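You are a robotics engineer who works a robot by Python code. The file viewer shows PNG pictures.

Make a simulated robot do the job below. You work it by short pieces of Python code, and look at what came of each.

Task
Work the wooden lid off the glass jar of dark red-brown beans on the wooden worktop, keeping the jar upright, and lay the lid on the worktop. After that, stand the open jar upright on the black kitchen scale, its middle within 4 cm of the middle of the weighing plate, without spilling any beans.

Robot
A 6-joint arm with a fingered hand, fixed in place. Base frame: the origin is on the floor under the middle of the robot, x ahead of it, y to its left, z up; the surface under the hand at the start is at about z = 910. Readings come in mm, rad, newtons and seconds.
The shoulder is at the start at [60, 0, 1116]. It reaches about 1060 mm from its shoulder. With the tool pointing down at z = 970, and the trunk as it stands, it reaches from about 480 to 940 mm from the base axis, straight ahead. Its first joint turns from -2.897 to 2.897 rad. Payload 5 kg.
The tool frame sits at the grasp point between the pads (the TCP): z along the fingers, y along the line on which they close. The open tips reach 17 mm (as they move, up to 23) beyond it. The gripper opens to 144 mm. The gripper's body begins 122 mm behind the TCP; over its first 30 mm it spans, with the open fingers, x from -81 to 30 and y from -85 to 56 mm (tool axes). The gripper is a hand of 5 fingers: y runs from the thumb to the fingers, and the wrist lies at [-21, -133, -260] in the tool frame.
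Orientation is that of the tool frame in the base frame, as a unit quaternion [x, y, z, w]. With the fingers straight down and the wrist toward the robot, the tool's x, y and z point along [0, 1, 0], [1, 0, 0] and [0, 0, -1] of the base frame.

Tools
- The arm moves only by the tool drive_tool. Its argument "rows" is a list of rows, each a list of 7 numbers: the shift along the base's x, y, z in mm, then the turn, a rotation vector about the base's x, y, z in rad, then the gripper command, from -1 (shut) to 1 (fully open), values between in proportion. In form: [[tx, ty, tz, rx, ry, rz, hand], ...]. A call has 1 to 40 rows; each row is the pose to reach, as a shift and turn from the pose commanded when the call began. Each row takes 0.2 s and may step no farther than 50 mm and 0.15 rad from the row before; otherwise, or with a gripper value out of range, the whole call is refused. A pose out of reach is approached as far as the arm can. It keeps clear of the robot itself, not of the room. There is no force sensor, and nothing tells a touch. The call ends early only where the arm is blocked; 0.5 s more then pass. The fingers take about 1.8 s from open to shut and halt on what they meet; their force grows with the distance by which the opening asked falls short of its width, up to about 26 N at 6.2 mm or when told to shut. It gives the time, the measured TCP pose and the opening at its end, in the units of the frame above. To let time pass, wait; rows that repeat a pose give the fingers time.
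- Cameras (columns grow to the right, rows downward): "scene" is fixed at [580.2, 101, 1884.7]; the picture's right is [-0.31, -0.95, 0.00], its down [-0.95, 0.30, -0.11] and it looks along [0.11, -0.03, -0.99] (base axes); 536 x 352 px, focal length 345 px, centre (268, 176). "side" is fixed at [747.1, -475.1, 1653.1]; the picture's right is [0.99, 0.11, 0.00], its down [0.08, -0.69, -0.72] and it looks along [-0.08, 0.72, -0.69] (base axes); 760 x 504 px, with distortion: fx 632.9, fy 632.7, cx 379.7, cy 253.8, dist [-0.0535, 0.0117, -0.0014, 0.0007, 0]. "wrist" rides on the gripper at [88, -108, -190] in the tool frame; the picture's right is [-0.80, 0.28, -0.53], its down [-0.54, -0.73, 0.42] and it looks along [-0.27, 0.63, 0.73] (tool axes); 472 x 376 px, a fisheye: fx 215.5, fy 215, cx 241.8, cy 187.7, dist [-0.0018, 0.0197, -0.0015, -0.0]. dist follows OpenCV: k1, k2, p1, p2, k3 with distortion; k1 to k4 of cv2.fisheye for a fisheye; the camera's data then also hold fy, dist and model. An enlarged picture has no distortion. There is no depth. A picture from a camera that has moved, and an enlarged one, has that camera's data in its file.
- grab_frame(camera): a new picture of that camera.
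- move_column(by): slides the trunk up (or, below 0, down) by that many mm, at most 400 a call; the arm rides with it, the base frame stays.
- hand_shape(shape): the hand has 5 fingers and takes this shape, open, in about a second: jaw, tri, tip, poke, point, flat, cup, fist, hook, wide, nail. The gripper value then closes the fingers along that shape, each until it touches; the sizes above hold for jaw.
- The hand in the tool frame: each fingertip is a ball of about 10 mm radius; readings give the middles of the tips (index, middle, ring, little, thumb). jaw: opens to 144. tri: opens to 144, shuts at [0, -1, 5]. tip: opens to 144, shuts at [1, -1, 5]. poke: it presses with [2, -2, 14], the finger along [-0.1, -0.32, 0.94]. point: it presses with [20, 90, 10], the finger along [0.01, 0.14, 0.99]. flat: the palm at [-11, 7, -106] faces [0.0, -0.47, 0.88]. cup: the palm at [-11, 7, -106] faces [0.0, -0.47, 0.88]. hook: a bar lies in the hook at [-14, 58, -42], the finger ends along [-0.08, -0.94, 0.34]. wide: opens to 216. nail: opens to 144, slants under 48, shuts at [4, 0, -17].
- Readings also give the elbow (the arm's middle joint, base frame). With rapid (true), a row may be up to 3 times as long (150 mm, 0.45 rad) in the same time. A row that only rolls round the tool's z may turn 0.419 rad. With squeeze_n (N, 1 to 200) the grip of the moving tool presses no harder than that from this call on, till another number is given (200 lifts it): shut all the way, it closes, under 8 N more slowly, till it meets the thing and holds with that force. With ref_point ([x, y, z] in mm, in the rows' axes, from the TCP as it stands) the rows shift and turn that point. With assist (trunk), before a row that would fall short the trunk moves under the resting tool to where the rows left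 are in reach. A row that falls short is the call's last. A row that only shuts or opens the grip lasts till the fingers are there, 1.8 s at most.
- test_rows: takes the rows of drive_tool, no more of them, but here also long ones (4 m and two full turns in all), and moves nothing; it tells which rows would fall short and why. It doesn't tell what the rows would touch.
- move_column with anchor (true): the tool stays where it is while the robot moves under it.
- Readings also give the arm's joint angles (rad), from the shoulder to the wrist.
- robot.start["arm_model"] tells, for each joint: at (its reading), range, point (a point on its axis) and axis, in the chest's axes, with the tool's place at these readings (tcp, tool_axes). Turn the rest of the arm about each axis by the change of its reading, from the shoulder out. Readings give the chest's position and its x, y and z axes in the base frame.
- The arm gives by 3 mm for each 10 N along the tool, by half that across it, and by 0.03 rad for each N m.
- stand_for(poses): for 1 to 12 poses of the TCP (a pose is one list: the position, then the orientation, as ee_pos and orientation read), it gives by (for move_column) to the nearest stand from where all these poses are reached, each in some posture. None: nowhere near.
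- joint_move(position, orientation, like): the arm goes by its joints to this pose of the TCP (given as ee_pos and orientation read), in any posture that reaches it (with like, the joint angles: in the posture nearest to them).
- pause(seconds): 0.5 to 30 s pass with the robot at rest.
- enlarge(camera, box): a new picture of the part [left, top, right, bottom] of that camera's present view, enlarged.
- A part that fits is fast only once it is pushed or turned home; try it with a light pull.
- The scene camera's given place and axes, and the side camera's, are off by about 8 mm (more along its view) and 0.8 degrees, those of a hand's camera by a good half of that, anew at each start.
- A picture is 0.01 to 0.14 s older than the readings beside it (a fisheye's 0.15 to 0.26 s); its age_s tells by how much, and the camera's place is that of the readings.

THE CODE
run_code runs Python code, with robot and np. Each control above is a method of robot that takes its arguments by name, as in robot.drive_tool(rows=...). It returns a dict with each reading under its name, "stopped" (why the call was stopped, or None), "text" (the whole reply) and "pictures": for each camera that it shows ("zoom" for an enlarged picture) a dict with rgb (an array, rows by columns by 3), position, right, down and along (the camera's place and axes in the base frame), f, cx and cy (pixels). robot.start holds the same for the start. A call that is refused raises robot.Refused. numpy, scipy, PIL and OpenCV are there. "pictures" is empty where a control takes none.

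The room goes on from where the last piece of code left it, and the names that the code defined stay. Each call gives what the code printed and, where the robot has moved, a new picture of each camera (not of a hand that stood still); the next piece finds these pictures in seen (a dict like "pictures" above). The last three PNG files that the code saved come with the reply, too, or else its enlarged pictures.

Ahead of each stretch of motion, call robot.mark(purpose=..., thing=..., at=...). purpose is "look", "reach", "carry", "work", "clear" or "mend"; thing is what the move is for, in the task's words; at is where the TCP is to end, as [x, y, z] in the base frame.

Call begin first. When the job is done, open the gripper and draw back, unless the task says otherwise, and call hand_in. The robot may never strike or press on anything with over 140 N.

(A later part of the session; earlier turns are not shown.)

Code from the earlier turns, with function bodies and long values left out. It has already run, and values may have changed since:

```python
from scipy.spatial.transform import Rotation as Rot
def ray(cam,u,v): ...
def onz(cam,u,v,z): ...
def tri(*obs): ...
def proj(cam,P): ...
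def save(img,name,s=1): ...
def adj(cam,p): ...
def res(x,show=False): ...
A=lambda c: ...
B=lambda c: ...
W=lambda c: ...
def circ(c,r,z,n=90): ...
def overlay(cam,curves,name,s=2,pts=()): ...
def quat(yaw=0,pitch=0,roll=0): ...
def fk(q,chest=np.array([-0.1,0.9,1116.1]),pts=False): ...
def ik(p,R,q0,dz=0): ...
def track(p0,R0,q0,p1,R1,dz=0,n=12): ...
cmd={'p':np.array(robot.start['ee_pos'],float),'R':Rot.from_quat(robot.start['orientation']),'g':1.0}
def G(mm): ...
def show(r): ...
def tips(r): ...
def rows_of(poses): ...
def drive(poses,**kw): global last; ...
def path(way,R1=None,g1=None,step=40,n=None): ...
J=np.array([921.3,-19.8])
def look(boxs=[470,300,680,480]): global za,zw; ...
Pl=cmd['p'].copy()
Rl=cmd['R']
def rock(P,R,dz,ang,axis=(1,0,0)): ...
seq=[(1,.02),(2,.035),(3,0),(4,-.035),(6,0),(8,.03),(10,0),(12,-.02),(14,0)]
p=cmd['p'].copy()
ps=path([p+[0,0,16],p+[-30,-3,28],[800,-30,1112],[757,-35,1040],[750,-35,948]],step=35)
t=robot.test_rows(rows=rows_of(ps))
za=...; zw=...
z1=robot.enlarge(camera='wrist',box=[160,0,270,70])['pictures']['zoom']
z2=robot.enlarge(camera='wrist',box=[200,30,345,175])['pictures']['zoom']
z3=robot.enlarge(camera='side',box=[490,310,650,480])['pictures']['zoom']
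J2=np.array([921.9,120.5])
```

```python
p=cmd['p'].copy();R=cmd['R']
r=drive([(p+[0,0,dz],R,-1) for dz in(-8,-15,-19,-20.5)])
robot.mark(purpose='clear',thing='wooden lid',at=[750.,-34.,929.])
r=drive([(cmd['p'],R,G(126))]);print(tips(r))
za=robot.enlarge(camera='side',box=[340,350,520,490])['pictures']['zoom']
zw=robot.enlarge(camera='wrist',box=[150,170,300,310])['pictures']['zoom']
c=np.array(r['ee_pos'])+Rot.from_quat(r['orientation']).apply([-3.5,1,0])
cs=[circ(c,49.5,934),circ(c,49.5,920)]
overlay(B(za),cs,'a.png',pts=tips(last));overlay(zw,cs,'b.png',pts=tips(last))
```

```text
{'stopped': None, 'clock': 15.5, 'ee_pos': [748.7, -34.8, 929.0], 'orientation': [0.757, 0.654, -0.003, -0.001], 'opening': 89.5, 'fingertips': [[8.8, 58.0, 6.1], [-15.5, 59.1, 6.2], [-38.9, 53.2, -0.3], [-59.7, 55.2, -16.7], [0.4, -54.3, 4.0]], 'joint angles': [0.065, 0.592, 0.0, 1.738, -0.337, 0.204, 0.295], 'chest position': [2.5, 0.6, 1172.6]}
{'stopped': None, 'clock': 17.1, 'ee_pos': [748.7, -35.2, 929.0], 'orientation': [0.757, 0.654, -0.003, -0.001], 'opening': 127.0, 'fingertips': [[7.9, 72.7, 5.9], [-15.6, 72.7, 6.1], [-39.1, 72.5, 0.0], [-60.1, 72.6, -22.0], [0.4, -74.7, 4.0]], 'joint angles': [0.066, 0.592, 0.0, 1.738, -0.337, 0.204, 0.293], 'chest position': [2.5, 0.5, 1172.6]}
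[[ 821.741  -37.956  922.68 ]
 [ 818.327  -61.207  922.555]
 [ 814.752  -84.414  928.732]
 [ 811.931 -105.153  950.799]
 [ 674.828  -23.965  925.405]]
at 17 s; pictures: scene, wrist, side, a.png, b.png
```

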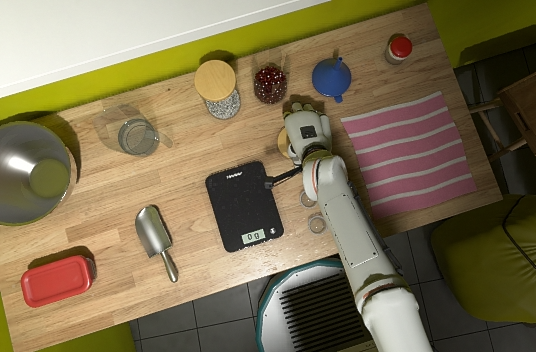

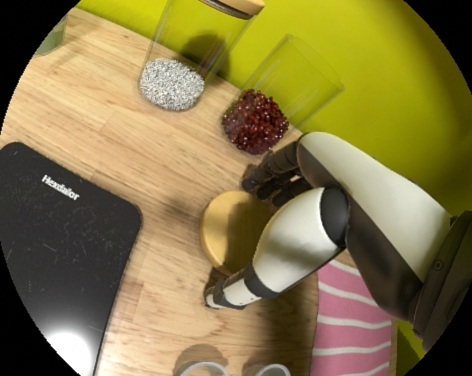

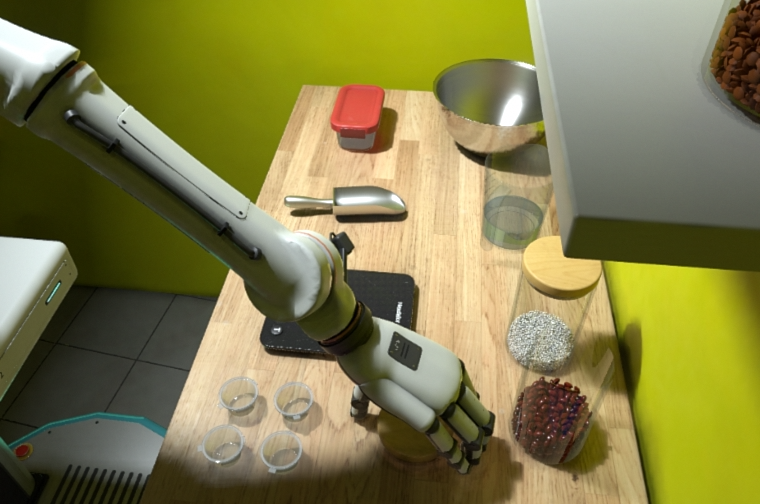

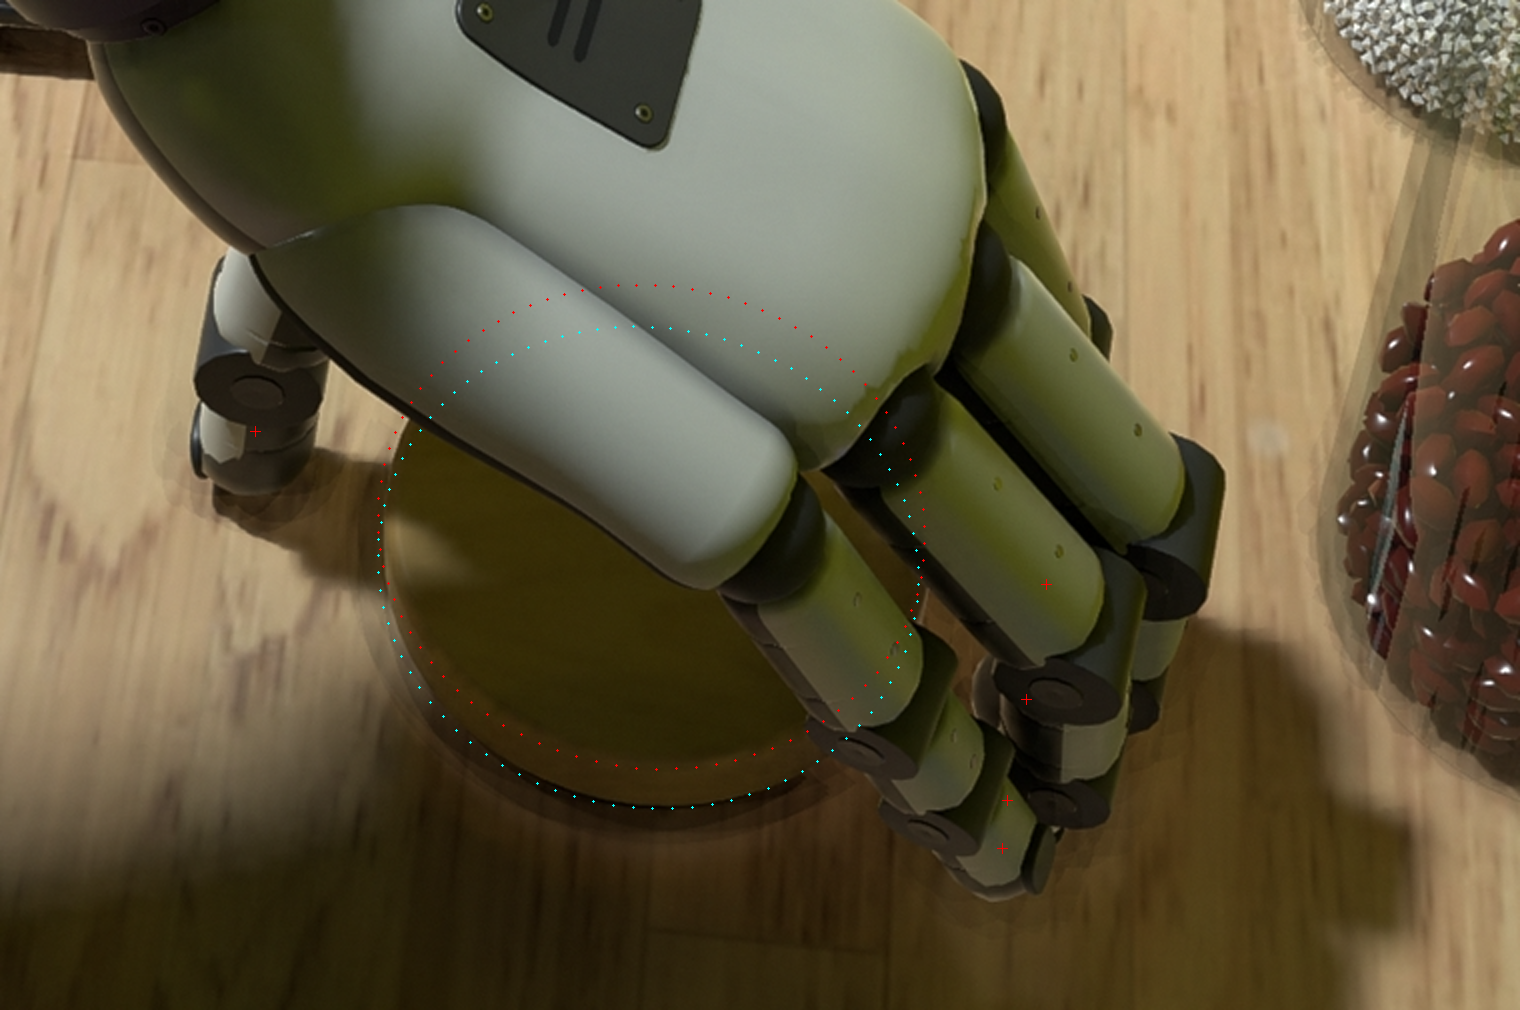

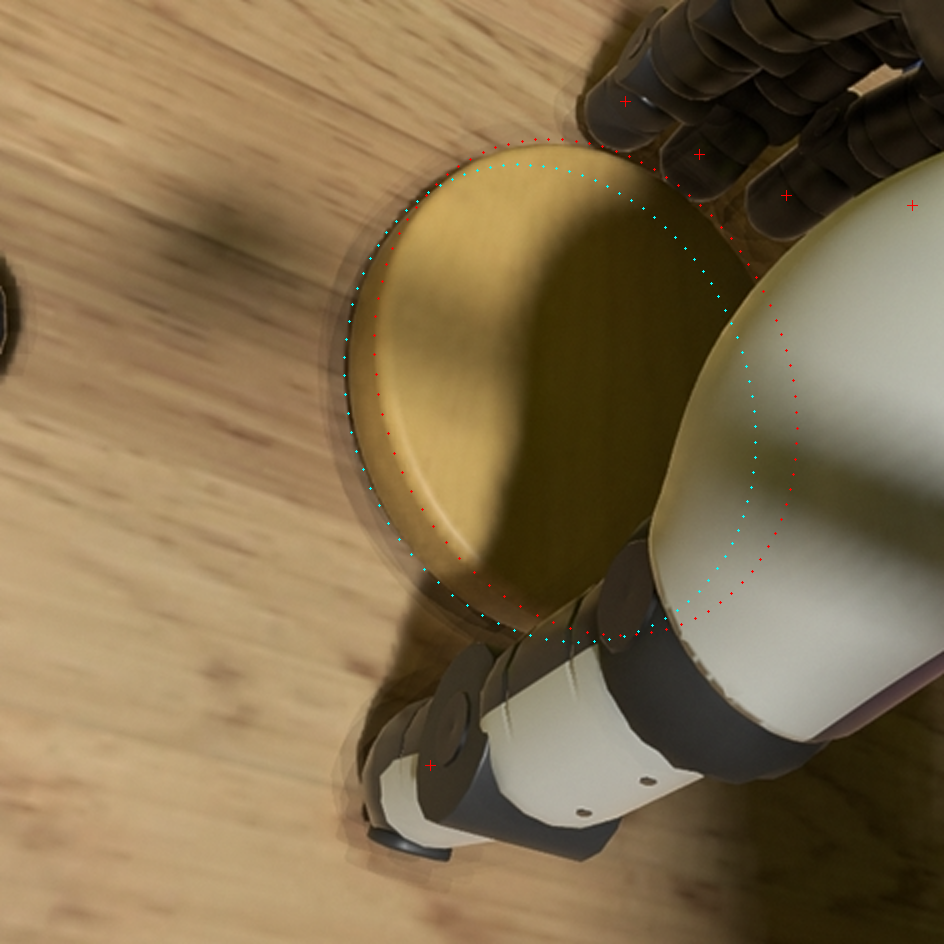

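```python
robot.mark(purpose='reach',thing='open jar of beans',at=[921.,-17.,1052.])
R=cmd['R']
ps=path([[750,-35,990],[755,-33,1070],[790,-28,1110],[880,-19,1114],[920,-16.5,1100],[921.8,-16.3,1050]],step=36)
print(np.array([q[0] for q in ps]))
t=robot.test_rows(rows=rows_of(ps));print(t['text'])
```

```text
[[ 750.     -35.     931.761]
 [ 750.     -35.     943.801]
 [ 750.     -35.     962.5  ]
 [ 750.     -35.     986.736]
 [ 750.526  -34.75  1016.206]
 [ 752.615  -33.869 1049.072]
 [ 758.521  -32.3   1080.603]
 [ 784.743  -28.66  1108.494]
 [ 815.933  -25.004 1112.169]
 [ 851.836  -21.38  1113.644]
 [ 884.76   -18.662 1113.764]
 [ 916.283  -16.733 1104.449]
 [ 920.914  -16.4   1089.861]
 [ 921.606  -16.322 1070.787]
 [ 921.787  -16.302 1055.714]
 [ 921.8    -16.3   1050.   ]]
every row is in reach
fingertips at the last pose, as now bent (base frame): [[995.0, -20.0, 1045.0], [991.0, -43.0, 1045.0], [988.0, -66.0, 1051.0], [984.0, -87.0, 1073.0], [847.0, -5.0, 1047.0]]
at 17 s; pictures: scene, wrist, side
```

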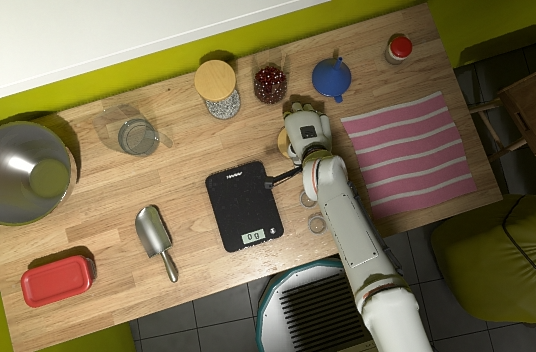

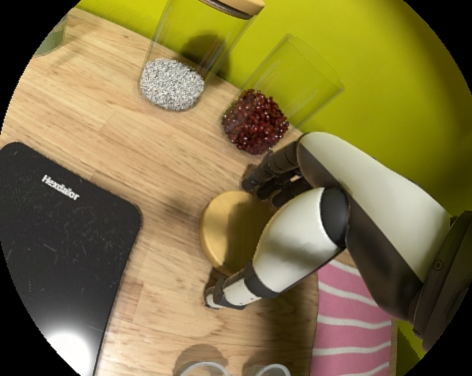

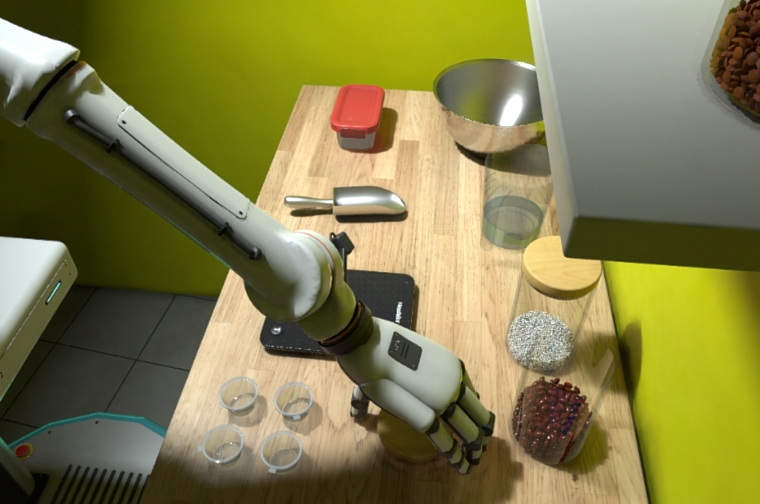

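```python
ps=path([[750,-35,990],[755,-33,1070],[790,-28,1112],[880,-19,1117],[920.5,-16.5,1103],[921.8,-16.3,1050]],step=36)
ps+=[(ps[-1][0],R,ps[-1][2]),(ps[-1][0],R,-1)]
r=drive(ps);print(tips(r))
look()
```

```text
{'stopped': None, 'clock': 22.9, 'ee_pos': [921.7, -16.0, 1050.8], 'orientation': [0.756, 0.654, -0.003, -0.001], 'opening': 89.9, 'fingertips': [[8.9, 56.6, 5.8], [-15.9, 57.0, 6.2], [-39.5, 51.3, 0.3], [-59.7, 53.8, -16.9], [-0.6, -55.5, 3.5]], 'joint angles': [0.024, 0.97, 0.0, 0.764, -0.342, 0.897, -0.065], 'chest position': [2.8, 0.4, 1171.8]}
[[ 978.957  -15.353 1044.663]
 [ 975.781  -39.954 1044.341]
 [ 966.779  -62.473 1050.349]
 [ 966.446  -82.781 1067.6  ]
 [ 866.672   -8.614 1047.604]]
at 23 s; pictures: scene, wrist, side, a.png, b.png
```

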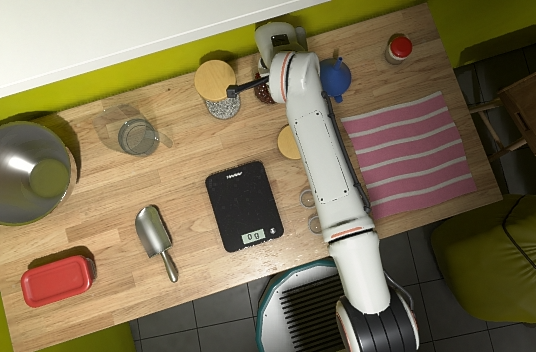

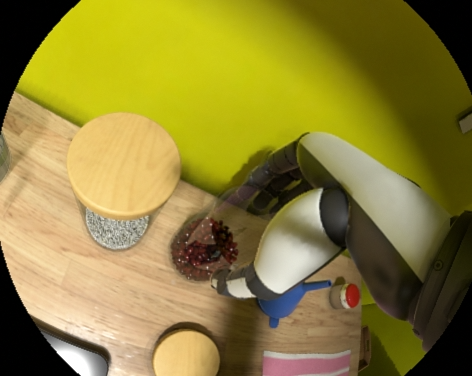

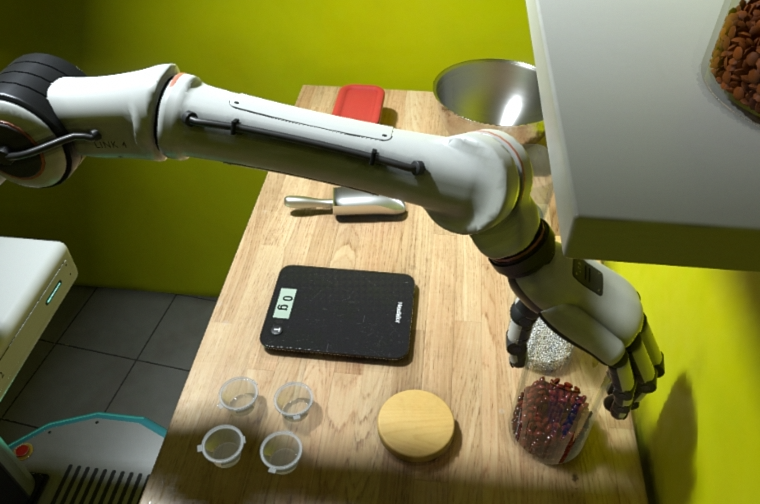

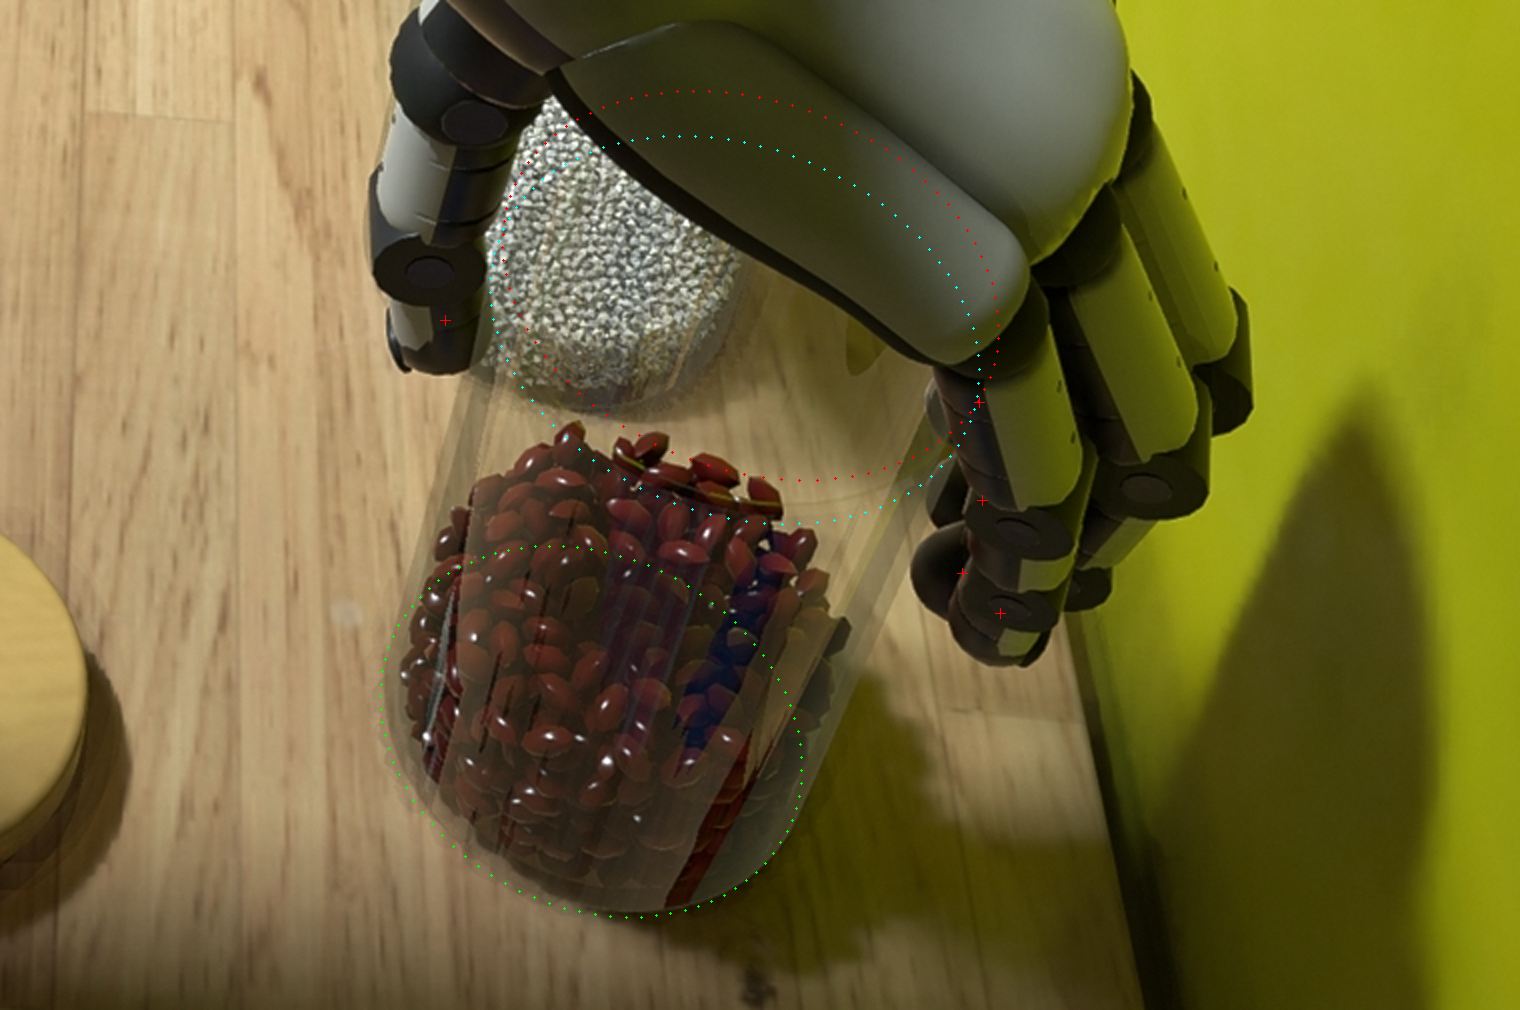

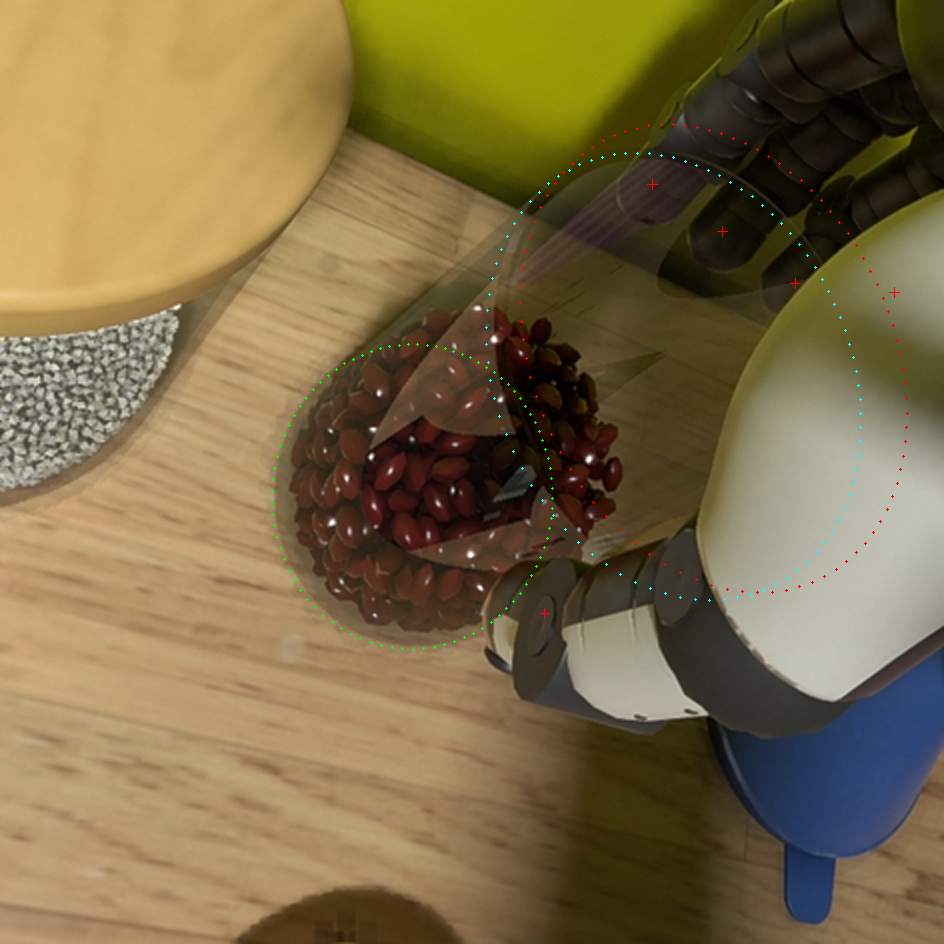

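```python
robot.mark(purpose='carry',thing='open jar of beans to the kitchen scale',at=[632.,153.,1069.])
zw0=zw
ps=path([cmd['p']+[0,0,55]],n=6)
r=drive(ps)
za=robot.enlarge(camera='side',box=[470,280,680,480])['pictures']['zoom']
zw=robot.enlarge(camera='wrist',box=[130,170,300,310])['pictures']['zoom']
dz=r['ee_pos'][2]-1050.8
cs=[circ(J,49.5,1071+dz),circ(J,49.5,912+dz)]
overlay(B(za),cs,'a.png',pts=tips(last));overlay(zw,cs,'b.png',pts=tips(last))
```

```text
{'stopped': None, 'clock': 24.7, 'ee_pos': [923.2, -16.0, 1106.8], 'orientation': [0.757, 0.654, -0.003, -0.001], 'opening': 89.7, 'fingertips': [[8.9, 56.6, 5.8], [-15.9, 57.0, 6.2], [-39.3, 51.3, -0.1], [-59.7, 52.9, -16.5], [1.2, -55.3, 3.5]], 'joint angles': [0.026, 0.977, 0.0, 0.613, -0.38, 1.07, -0.136], 'chest position': [3.4, 1.7, 1172.5]}
at 25 s; pictures: scene, wrist, side, a.png, b.png
```

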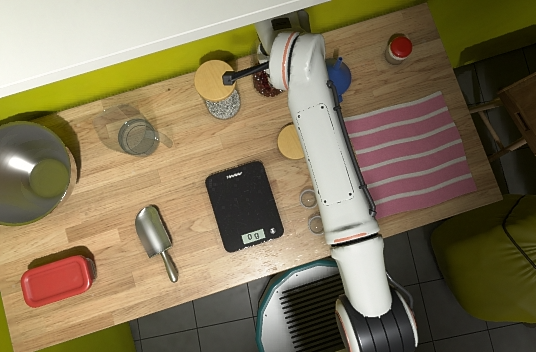

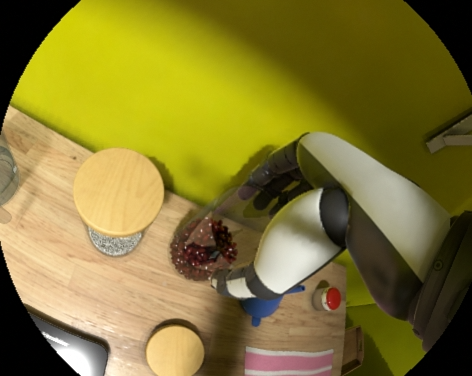

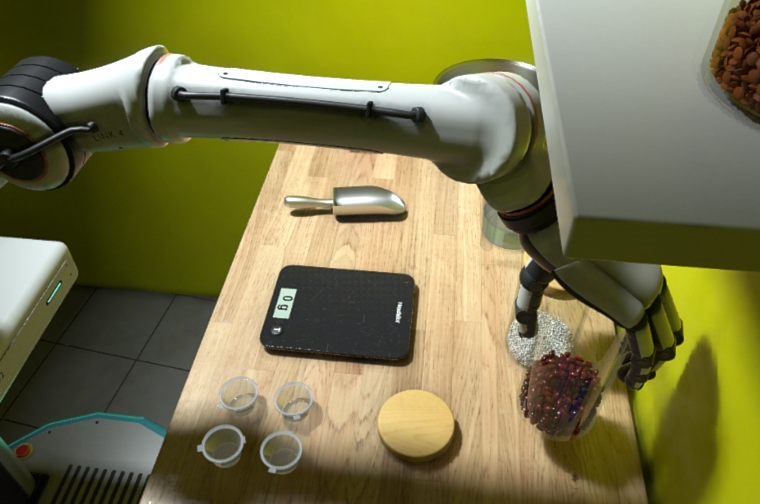

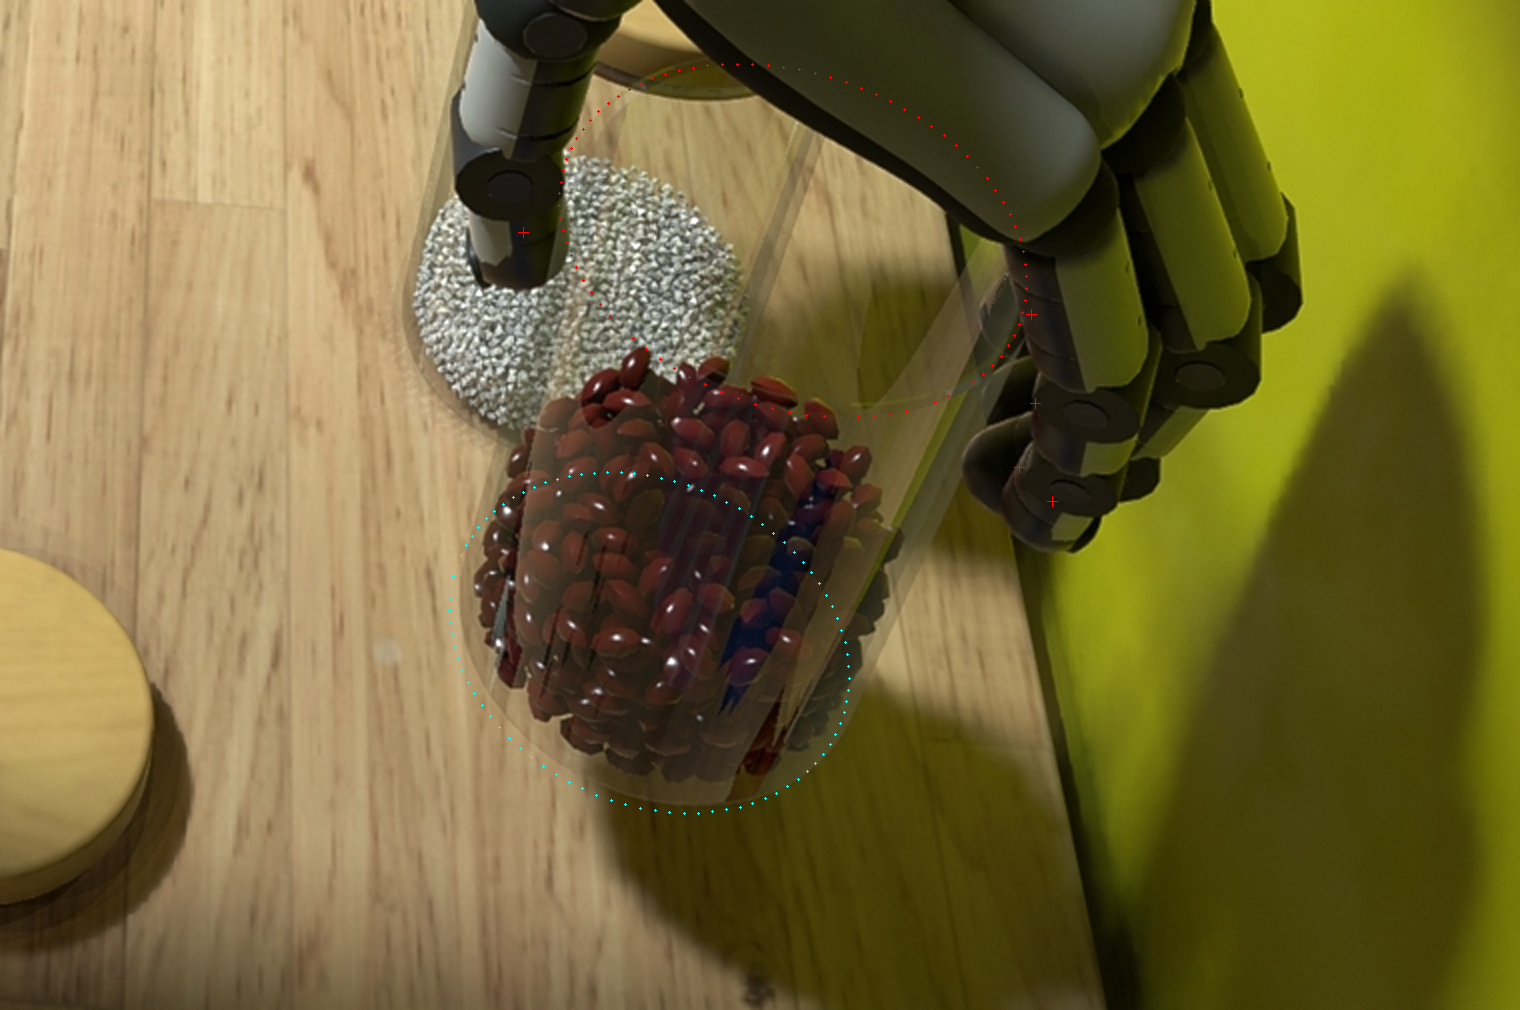

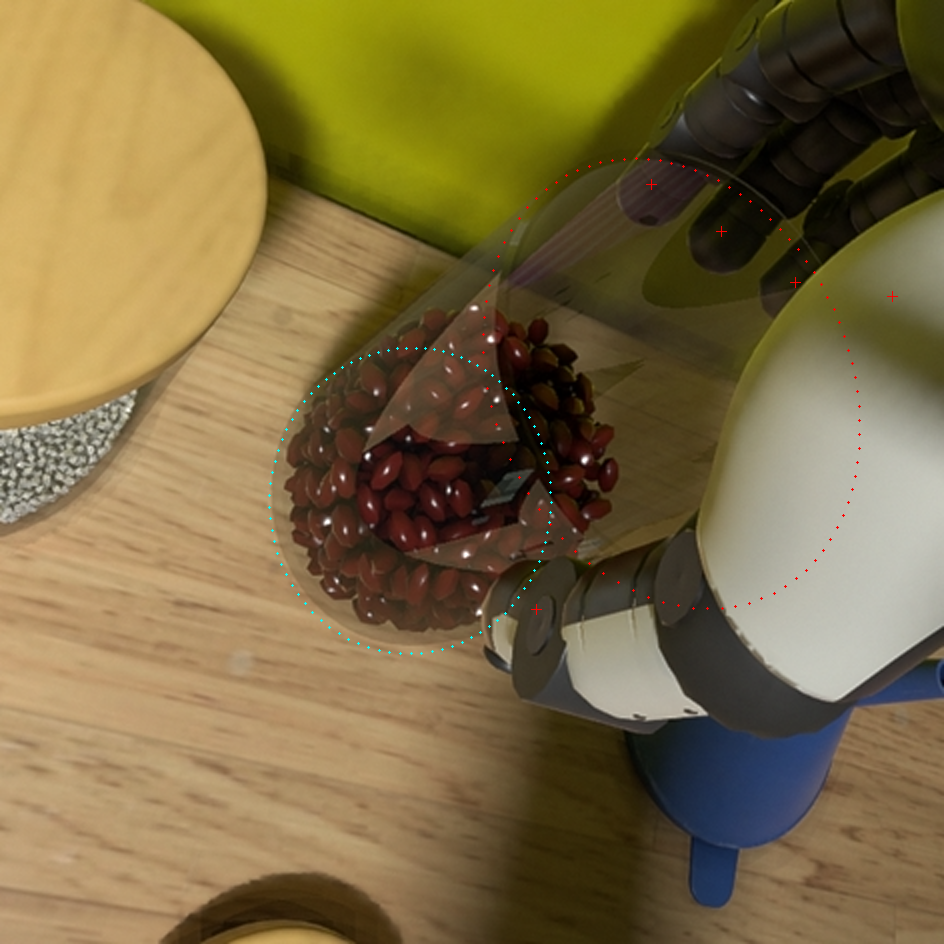

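```python
ps=path([[840,-4,1107],[700,112,1105],[636,149,1097],[630,153,1079]],step=32)
print(np.array([q[0] for q in ps]))
t=robot.test_rows(rows=rows_of(ps));print(t['text'])
if 'every row is in reach' in t['text']:
    r=drive(ps)
    za=robot.enlarge(camera='side',box=[240,170,440,380])['pictures']['zoom']
    zw=robot.enlarge(camera='wrist',box=[90,140,320,370])['pictures']['zoom']
    c=np.array(r['ee_pos'])+[0,-3.8,0];dz=r['ee_pos'][2]-1050.8
    cs=[circ(c,49.5,1071+dz),circ(c,49.5,912+dz)]
    overlay(B(za),cs,'a.png',pts=[[624,150,928]]);overlay(zw,cs,'b.png',pts=[[624,150,928]])
```

```text
[[ 918.027  -16.266 1105.126]
 [ 907.386  -15.823 1105.482]
 [ 891.024  -14.234 1106.012]
 [ 870.355  -10.896 1106.588]
 [ 847.137   -5.781 1106.972]
 [ 823.251    2.229 1106.978]
 [ 799.515   17.576 1106.857]
 [ 776.169   38.849 1106.617]
 [ 753.111   63.112 1106.252]
 [ 730.102   86.906 1105.769]
 [ 707.003  107.013 1105.19 ]
 [ 682.487  122.821 1104.288]
 [ 658.116  136.477 1102.222]
 [ 641.424  145.737 1099.106]
 [ 633.804  150.423 1093.916]
 [ 630.777  152.44  1083.097]
 [ 630.     153.    1079.   ]]
every row is in reach
fingertips at the last pose, as now bent (base frame): [[687.0, 153.0, 1074.0], [683.0, 128.0, 1074.0], [674.0, 107.0, 1080.0], [673.0, 85.0, 1097.0], [575.0, 162.0, 1076.0]]
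{'stopped': None, 'clock': 29.3, 'ee_pos': [627.8, 153.3, 1079.6], 'orientation': [0.758, 0.653, -0.001, -0.002], 'opening': 89.5, 'fingertips': [[8.9, 56.6, 5.8], [-15.9, 57.0, 6.2], [-39.3, 51.3, -0.1], [-59.7, 52.9, -16.5], [1.2, -55.3, 3.5]], 'joint angles': [-0.333, 0.136, 0.0, 1.974, -0.744, 0.604, 0.768], 'chest position': [1.3, 1.6, 1172.6]}
at 29 s; pictures: scene, wrist, side, a.png, b.png
```

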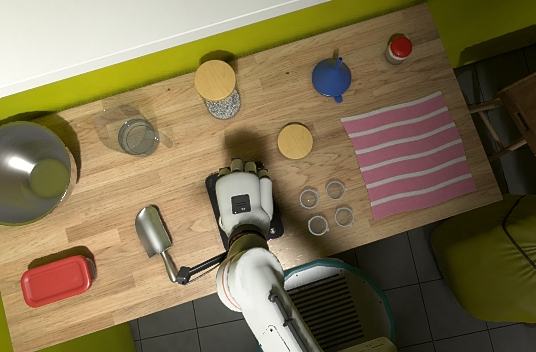

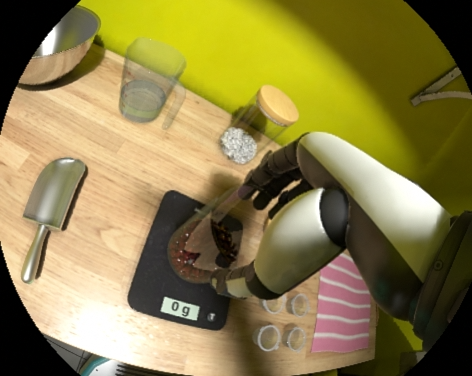

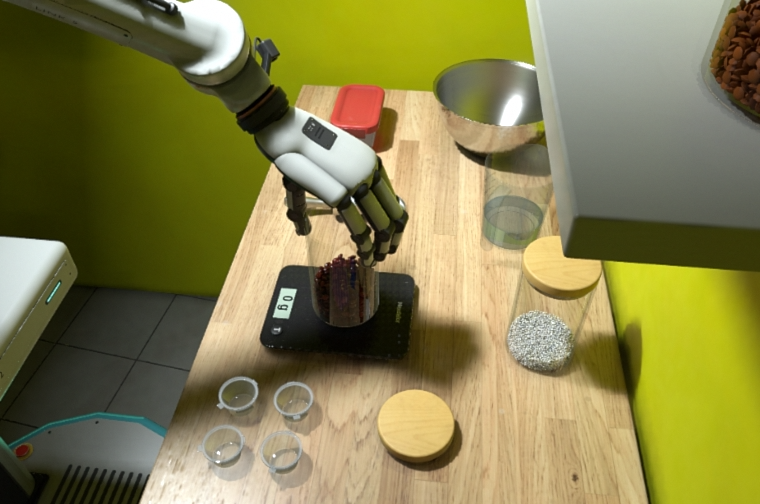

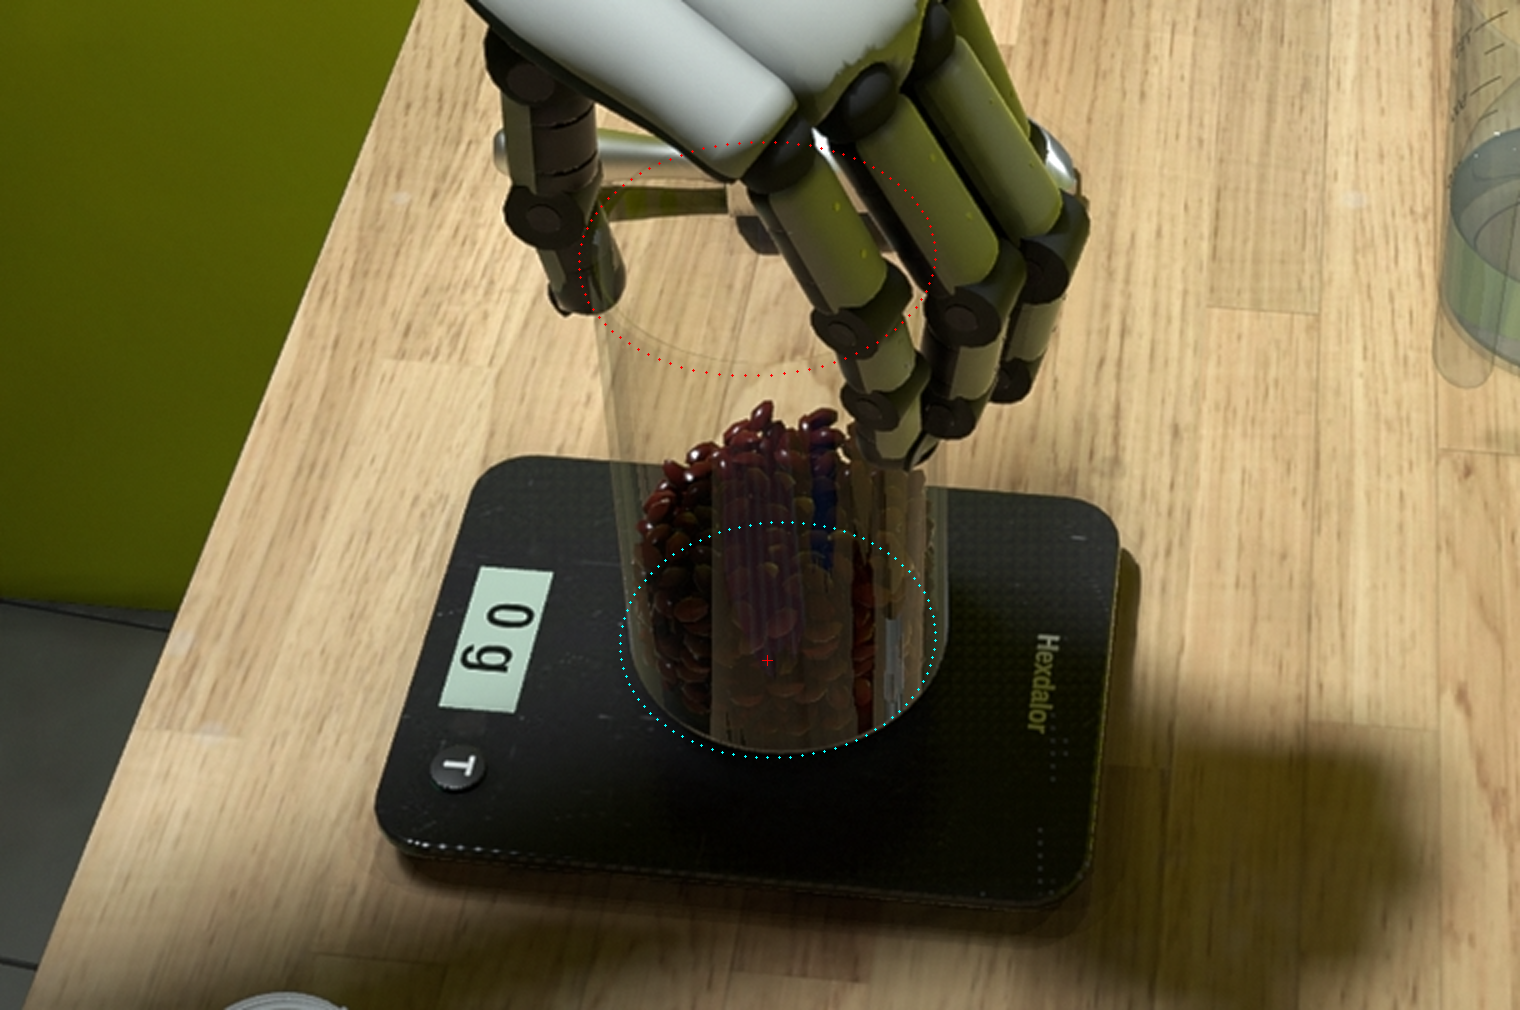

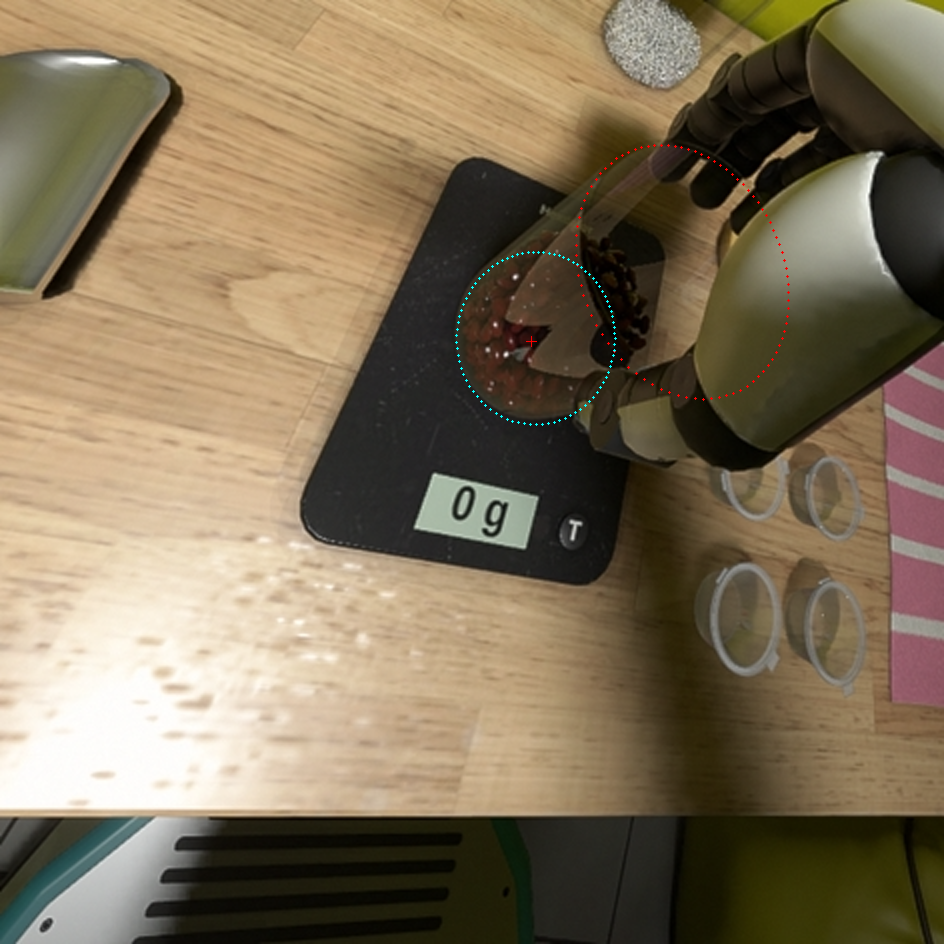

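```python
p=cmd['p'].copy();R=cmd['R']
r=drive([(p+[0,0,dz],R,-1) for dz in(-4,-7.5,-10,-11.5)])
za=robot.enlarge(camera='side',box=[240,170,440,380])['pictures']['zoom']
```

```text
{'stopped': None, 'clock': 30.3, 'ee_pos': [630.2, 152.5, 1069.5], 'orientation': [0.758, 0.653, -0.001, -0.002], 'opening': 89.5, 'fingertips': [[8.9, 56.6, 5.8], [-15.9, 57.0, 6.2], [-39.3, 51.3, -0.1], [-59.7, 52.9, -16.5], [0.2, -55.2, 3.4]], 'joint angles': [-0.332, 0.152, 0.0, 1.981, -0.757, 0.581, 0.798], 'chest position': [1.4, 1.6, 1172.6]}
at 30 s; pictures: scene, wrist, side, 063_zoom.png
```

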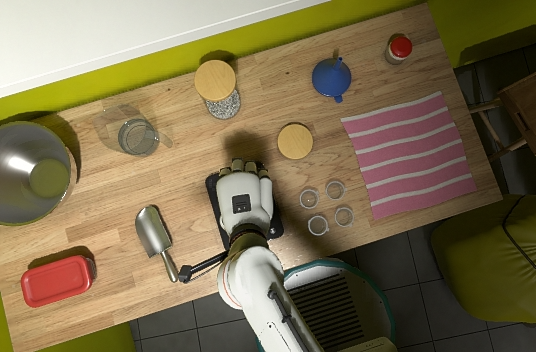

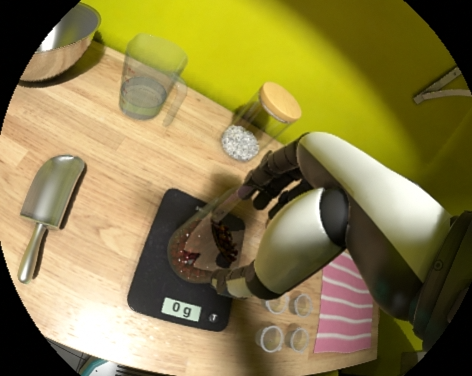

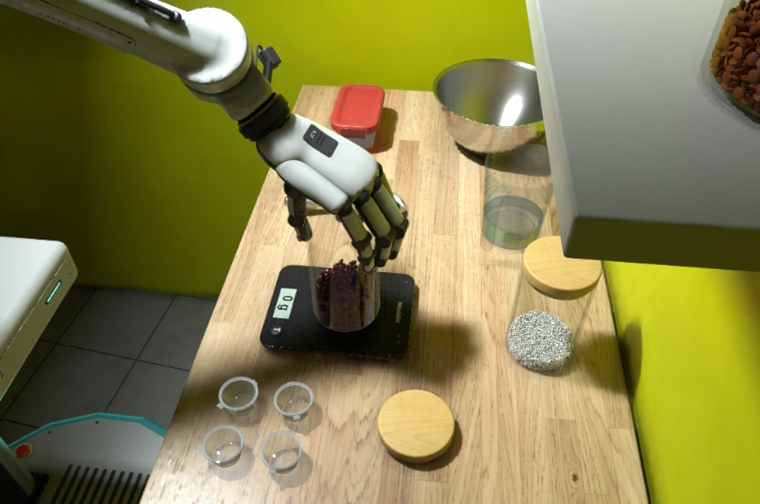

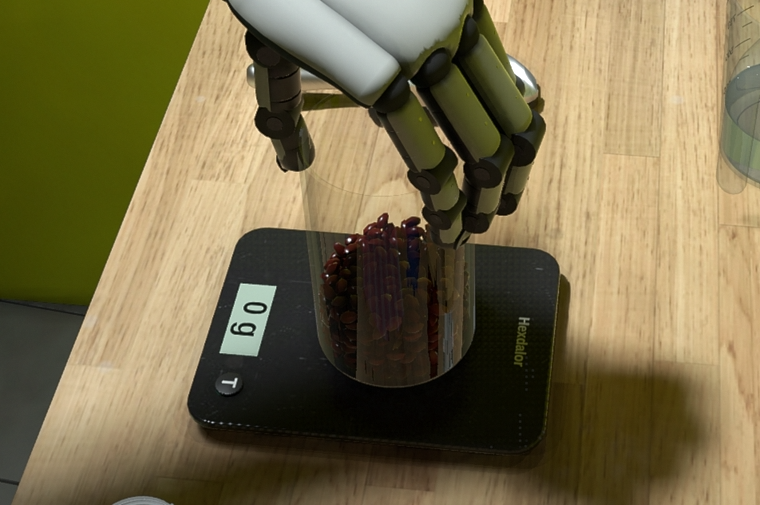

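```python
p=cmd['p'].copy()
r=drive([(p+[0,0,dz],R,-1) for dz in(-2,-3.5)])
za=robot.enlarge(camera='side',box=[240,170,440,380])['pictures']['zoom']
```

```text
{'stopped': None, 'clock': 31.0, 'ee_pos': [631.0, 153.0, 1068.4], 'orientation': [0.758, 0.652, 0.001, -0.002], 'opening': 89.5, 'fingertips': [[8.9, 56.6, 5.8], [-15.9, 57.0, 6.2], [-39.3, 51.3, -0.1], [-59.7, 52.9, -16.5], [0.2, -55.2, 3.4]], 'joint angles': [-0.332, 0.152, 0.0, 1.986, -0.764, 0.571, 0.81], 'chest position': [1.2, 1.6, 1172.7]}
at 31 s; pictures: scene, wrist, side, 066_zoom.png
```

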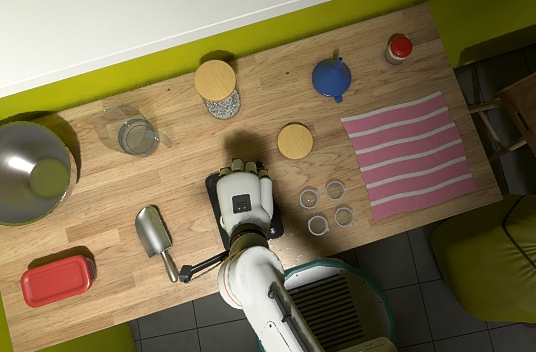

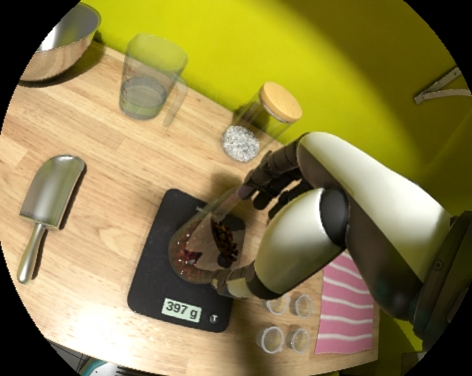

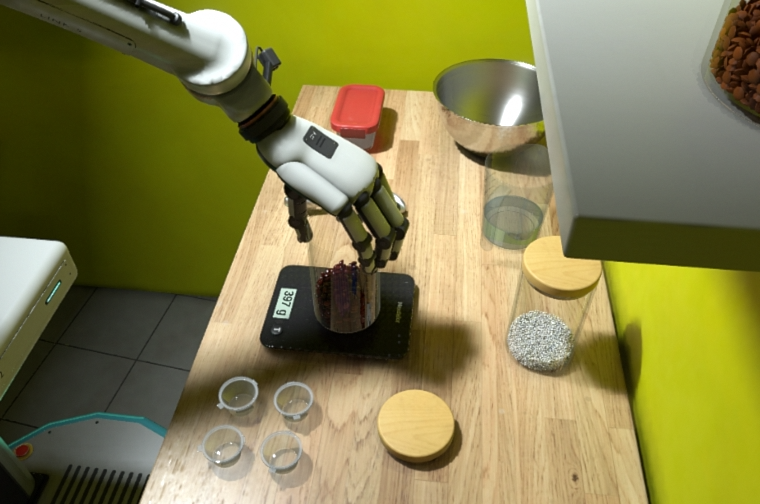

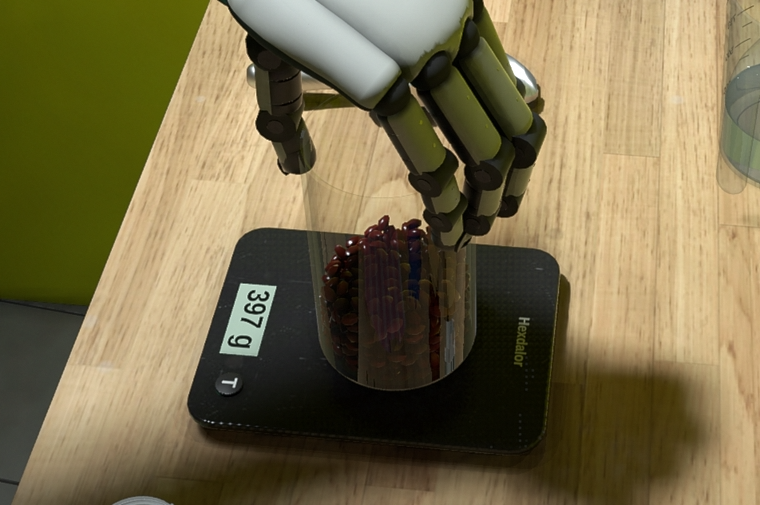

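```python
robot.mark(purpose='clear',thing='open jar of beans',at=[540.,170.,1200.])
p=cmd['p'].copy()
ps=[(p,R,1.0),(p,R,1.0)]
g_old=cmd['g'];cmd['g']=1.0
ps+=path([p+[0,0,65],[605,158,1175],[540,170,1200]],step=36)
cmd['g']=g_old
print(np.array([q[0] for q in ps]))
t=robot.test_rows(rows=rows_of(ps));print(t['text'])
if 'every row is in reach' in t['text']:
    r=drive(ps)
    za=robot.enlarge(camera='side',box=[240,200,480,480])['pictures']['zoom']
    zb=robot.enlarge(camera='side',box=[250,180,430,380])['pictures']['zoom']
    zw=robot.enlarge(camera='wrist',box=[120,130,290,320])['pictures']['zoom']
    c=np.array([633.,150.])
    cs=[circ(c,49.5,1090),circ(c,49.5,929)]
    save(za['rgb'],'c.png',2);overlay(B(zb),cs,'a.png',pts=[[624,150,928]]);overlay(zw,cs,'b.png',pts=[[624,150,928]])
```

```text
[[ 630.     153.    1064.   ]
 [ 630.     153.    1064.   ]
 [ 630.     153.    1072.58 ]
 [ 630.     153.    1094.53 ]
 [ 630.     153.    1123.911]
 [ 619.929  155.037 1157.398]
 [ 597.551  159.431 1180.633]
 [ 571.774  164.221 1193.736]
 [ 549.305  168.314 1199.164]
 [ 540.     170.    1200.   ]]
every row is in reach
fingertips at the last pose, as now bent (base frame): [[597.0, 170.0, 1195.0], [593.0, 145.0, 1195.0], [584.0, 124.0, 1201.0], [583.0, 102.0, 1218.0], [485.0, 178.0, 1197.0]]
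{'stopped': None, 'clock': 38.7, 'ee_pos': [540.2, 166.9, 1201.1], 'orientation': [0.758, 0.653, -0.001, -0.003], 'opening': 138.3, 'fingertips': [[7.9, 79.8, 4.9], [-15.3, 82.1, 5.7], [-38.4, 83.6, -0.4], [-60.9, 79.9, -25.8], [-0.5, -82.8, 3.0]], 'joint angles': [-0.447, -0.178, 0.0, 2.004, -0.73, 0.955, 0.583], 'chest position': [0.7, 0.7, 1173.8]}
at 39 s; pictures: scene, wrist, side, c.png, a.png, b.png
```

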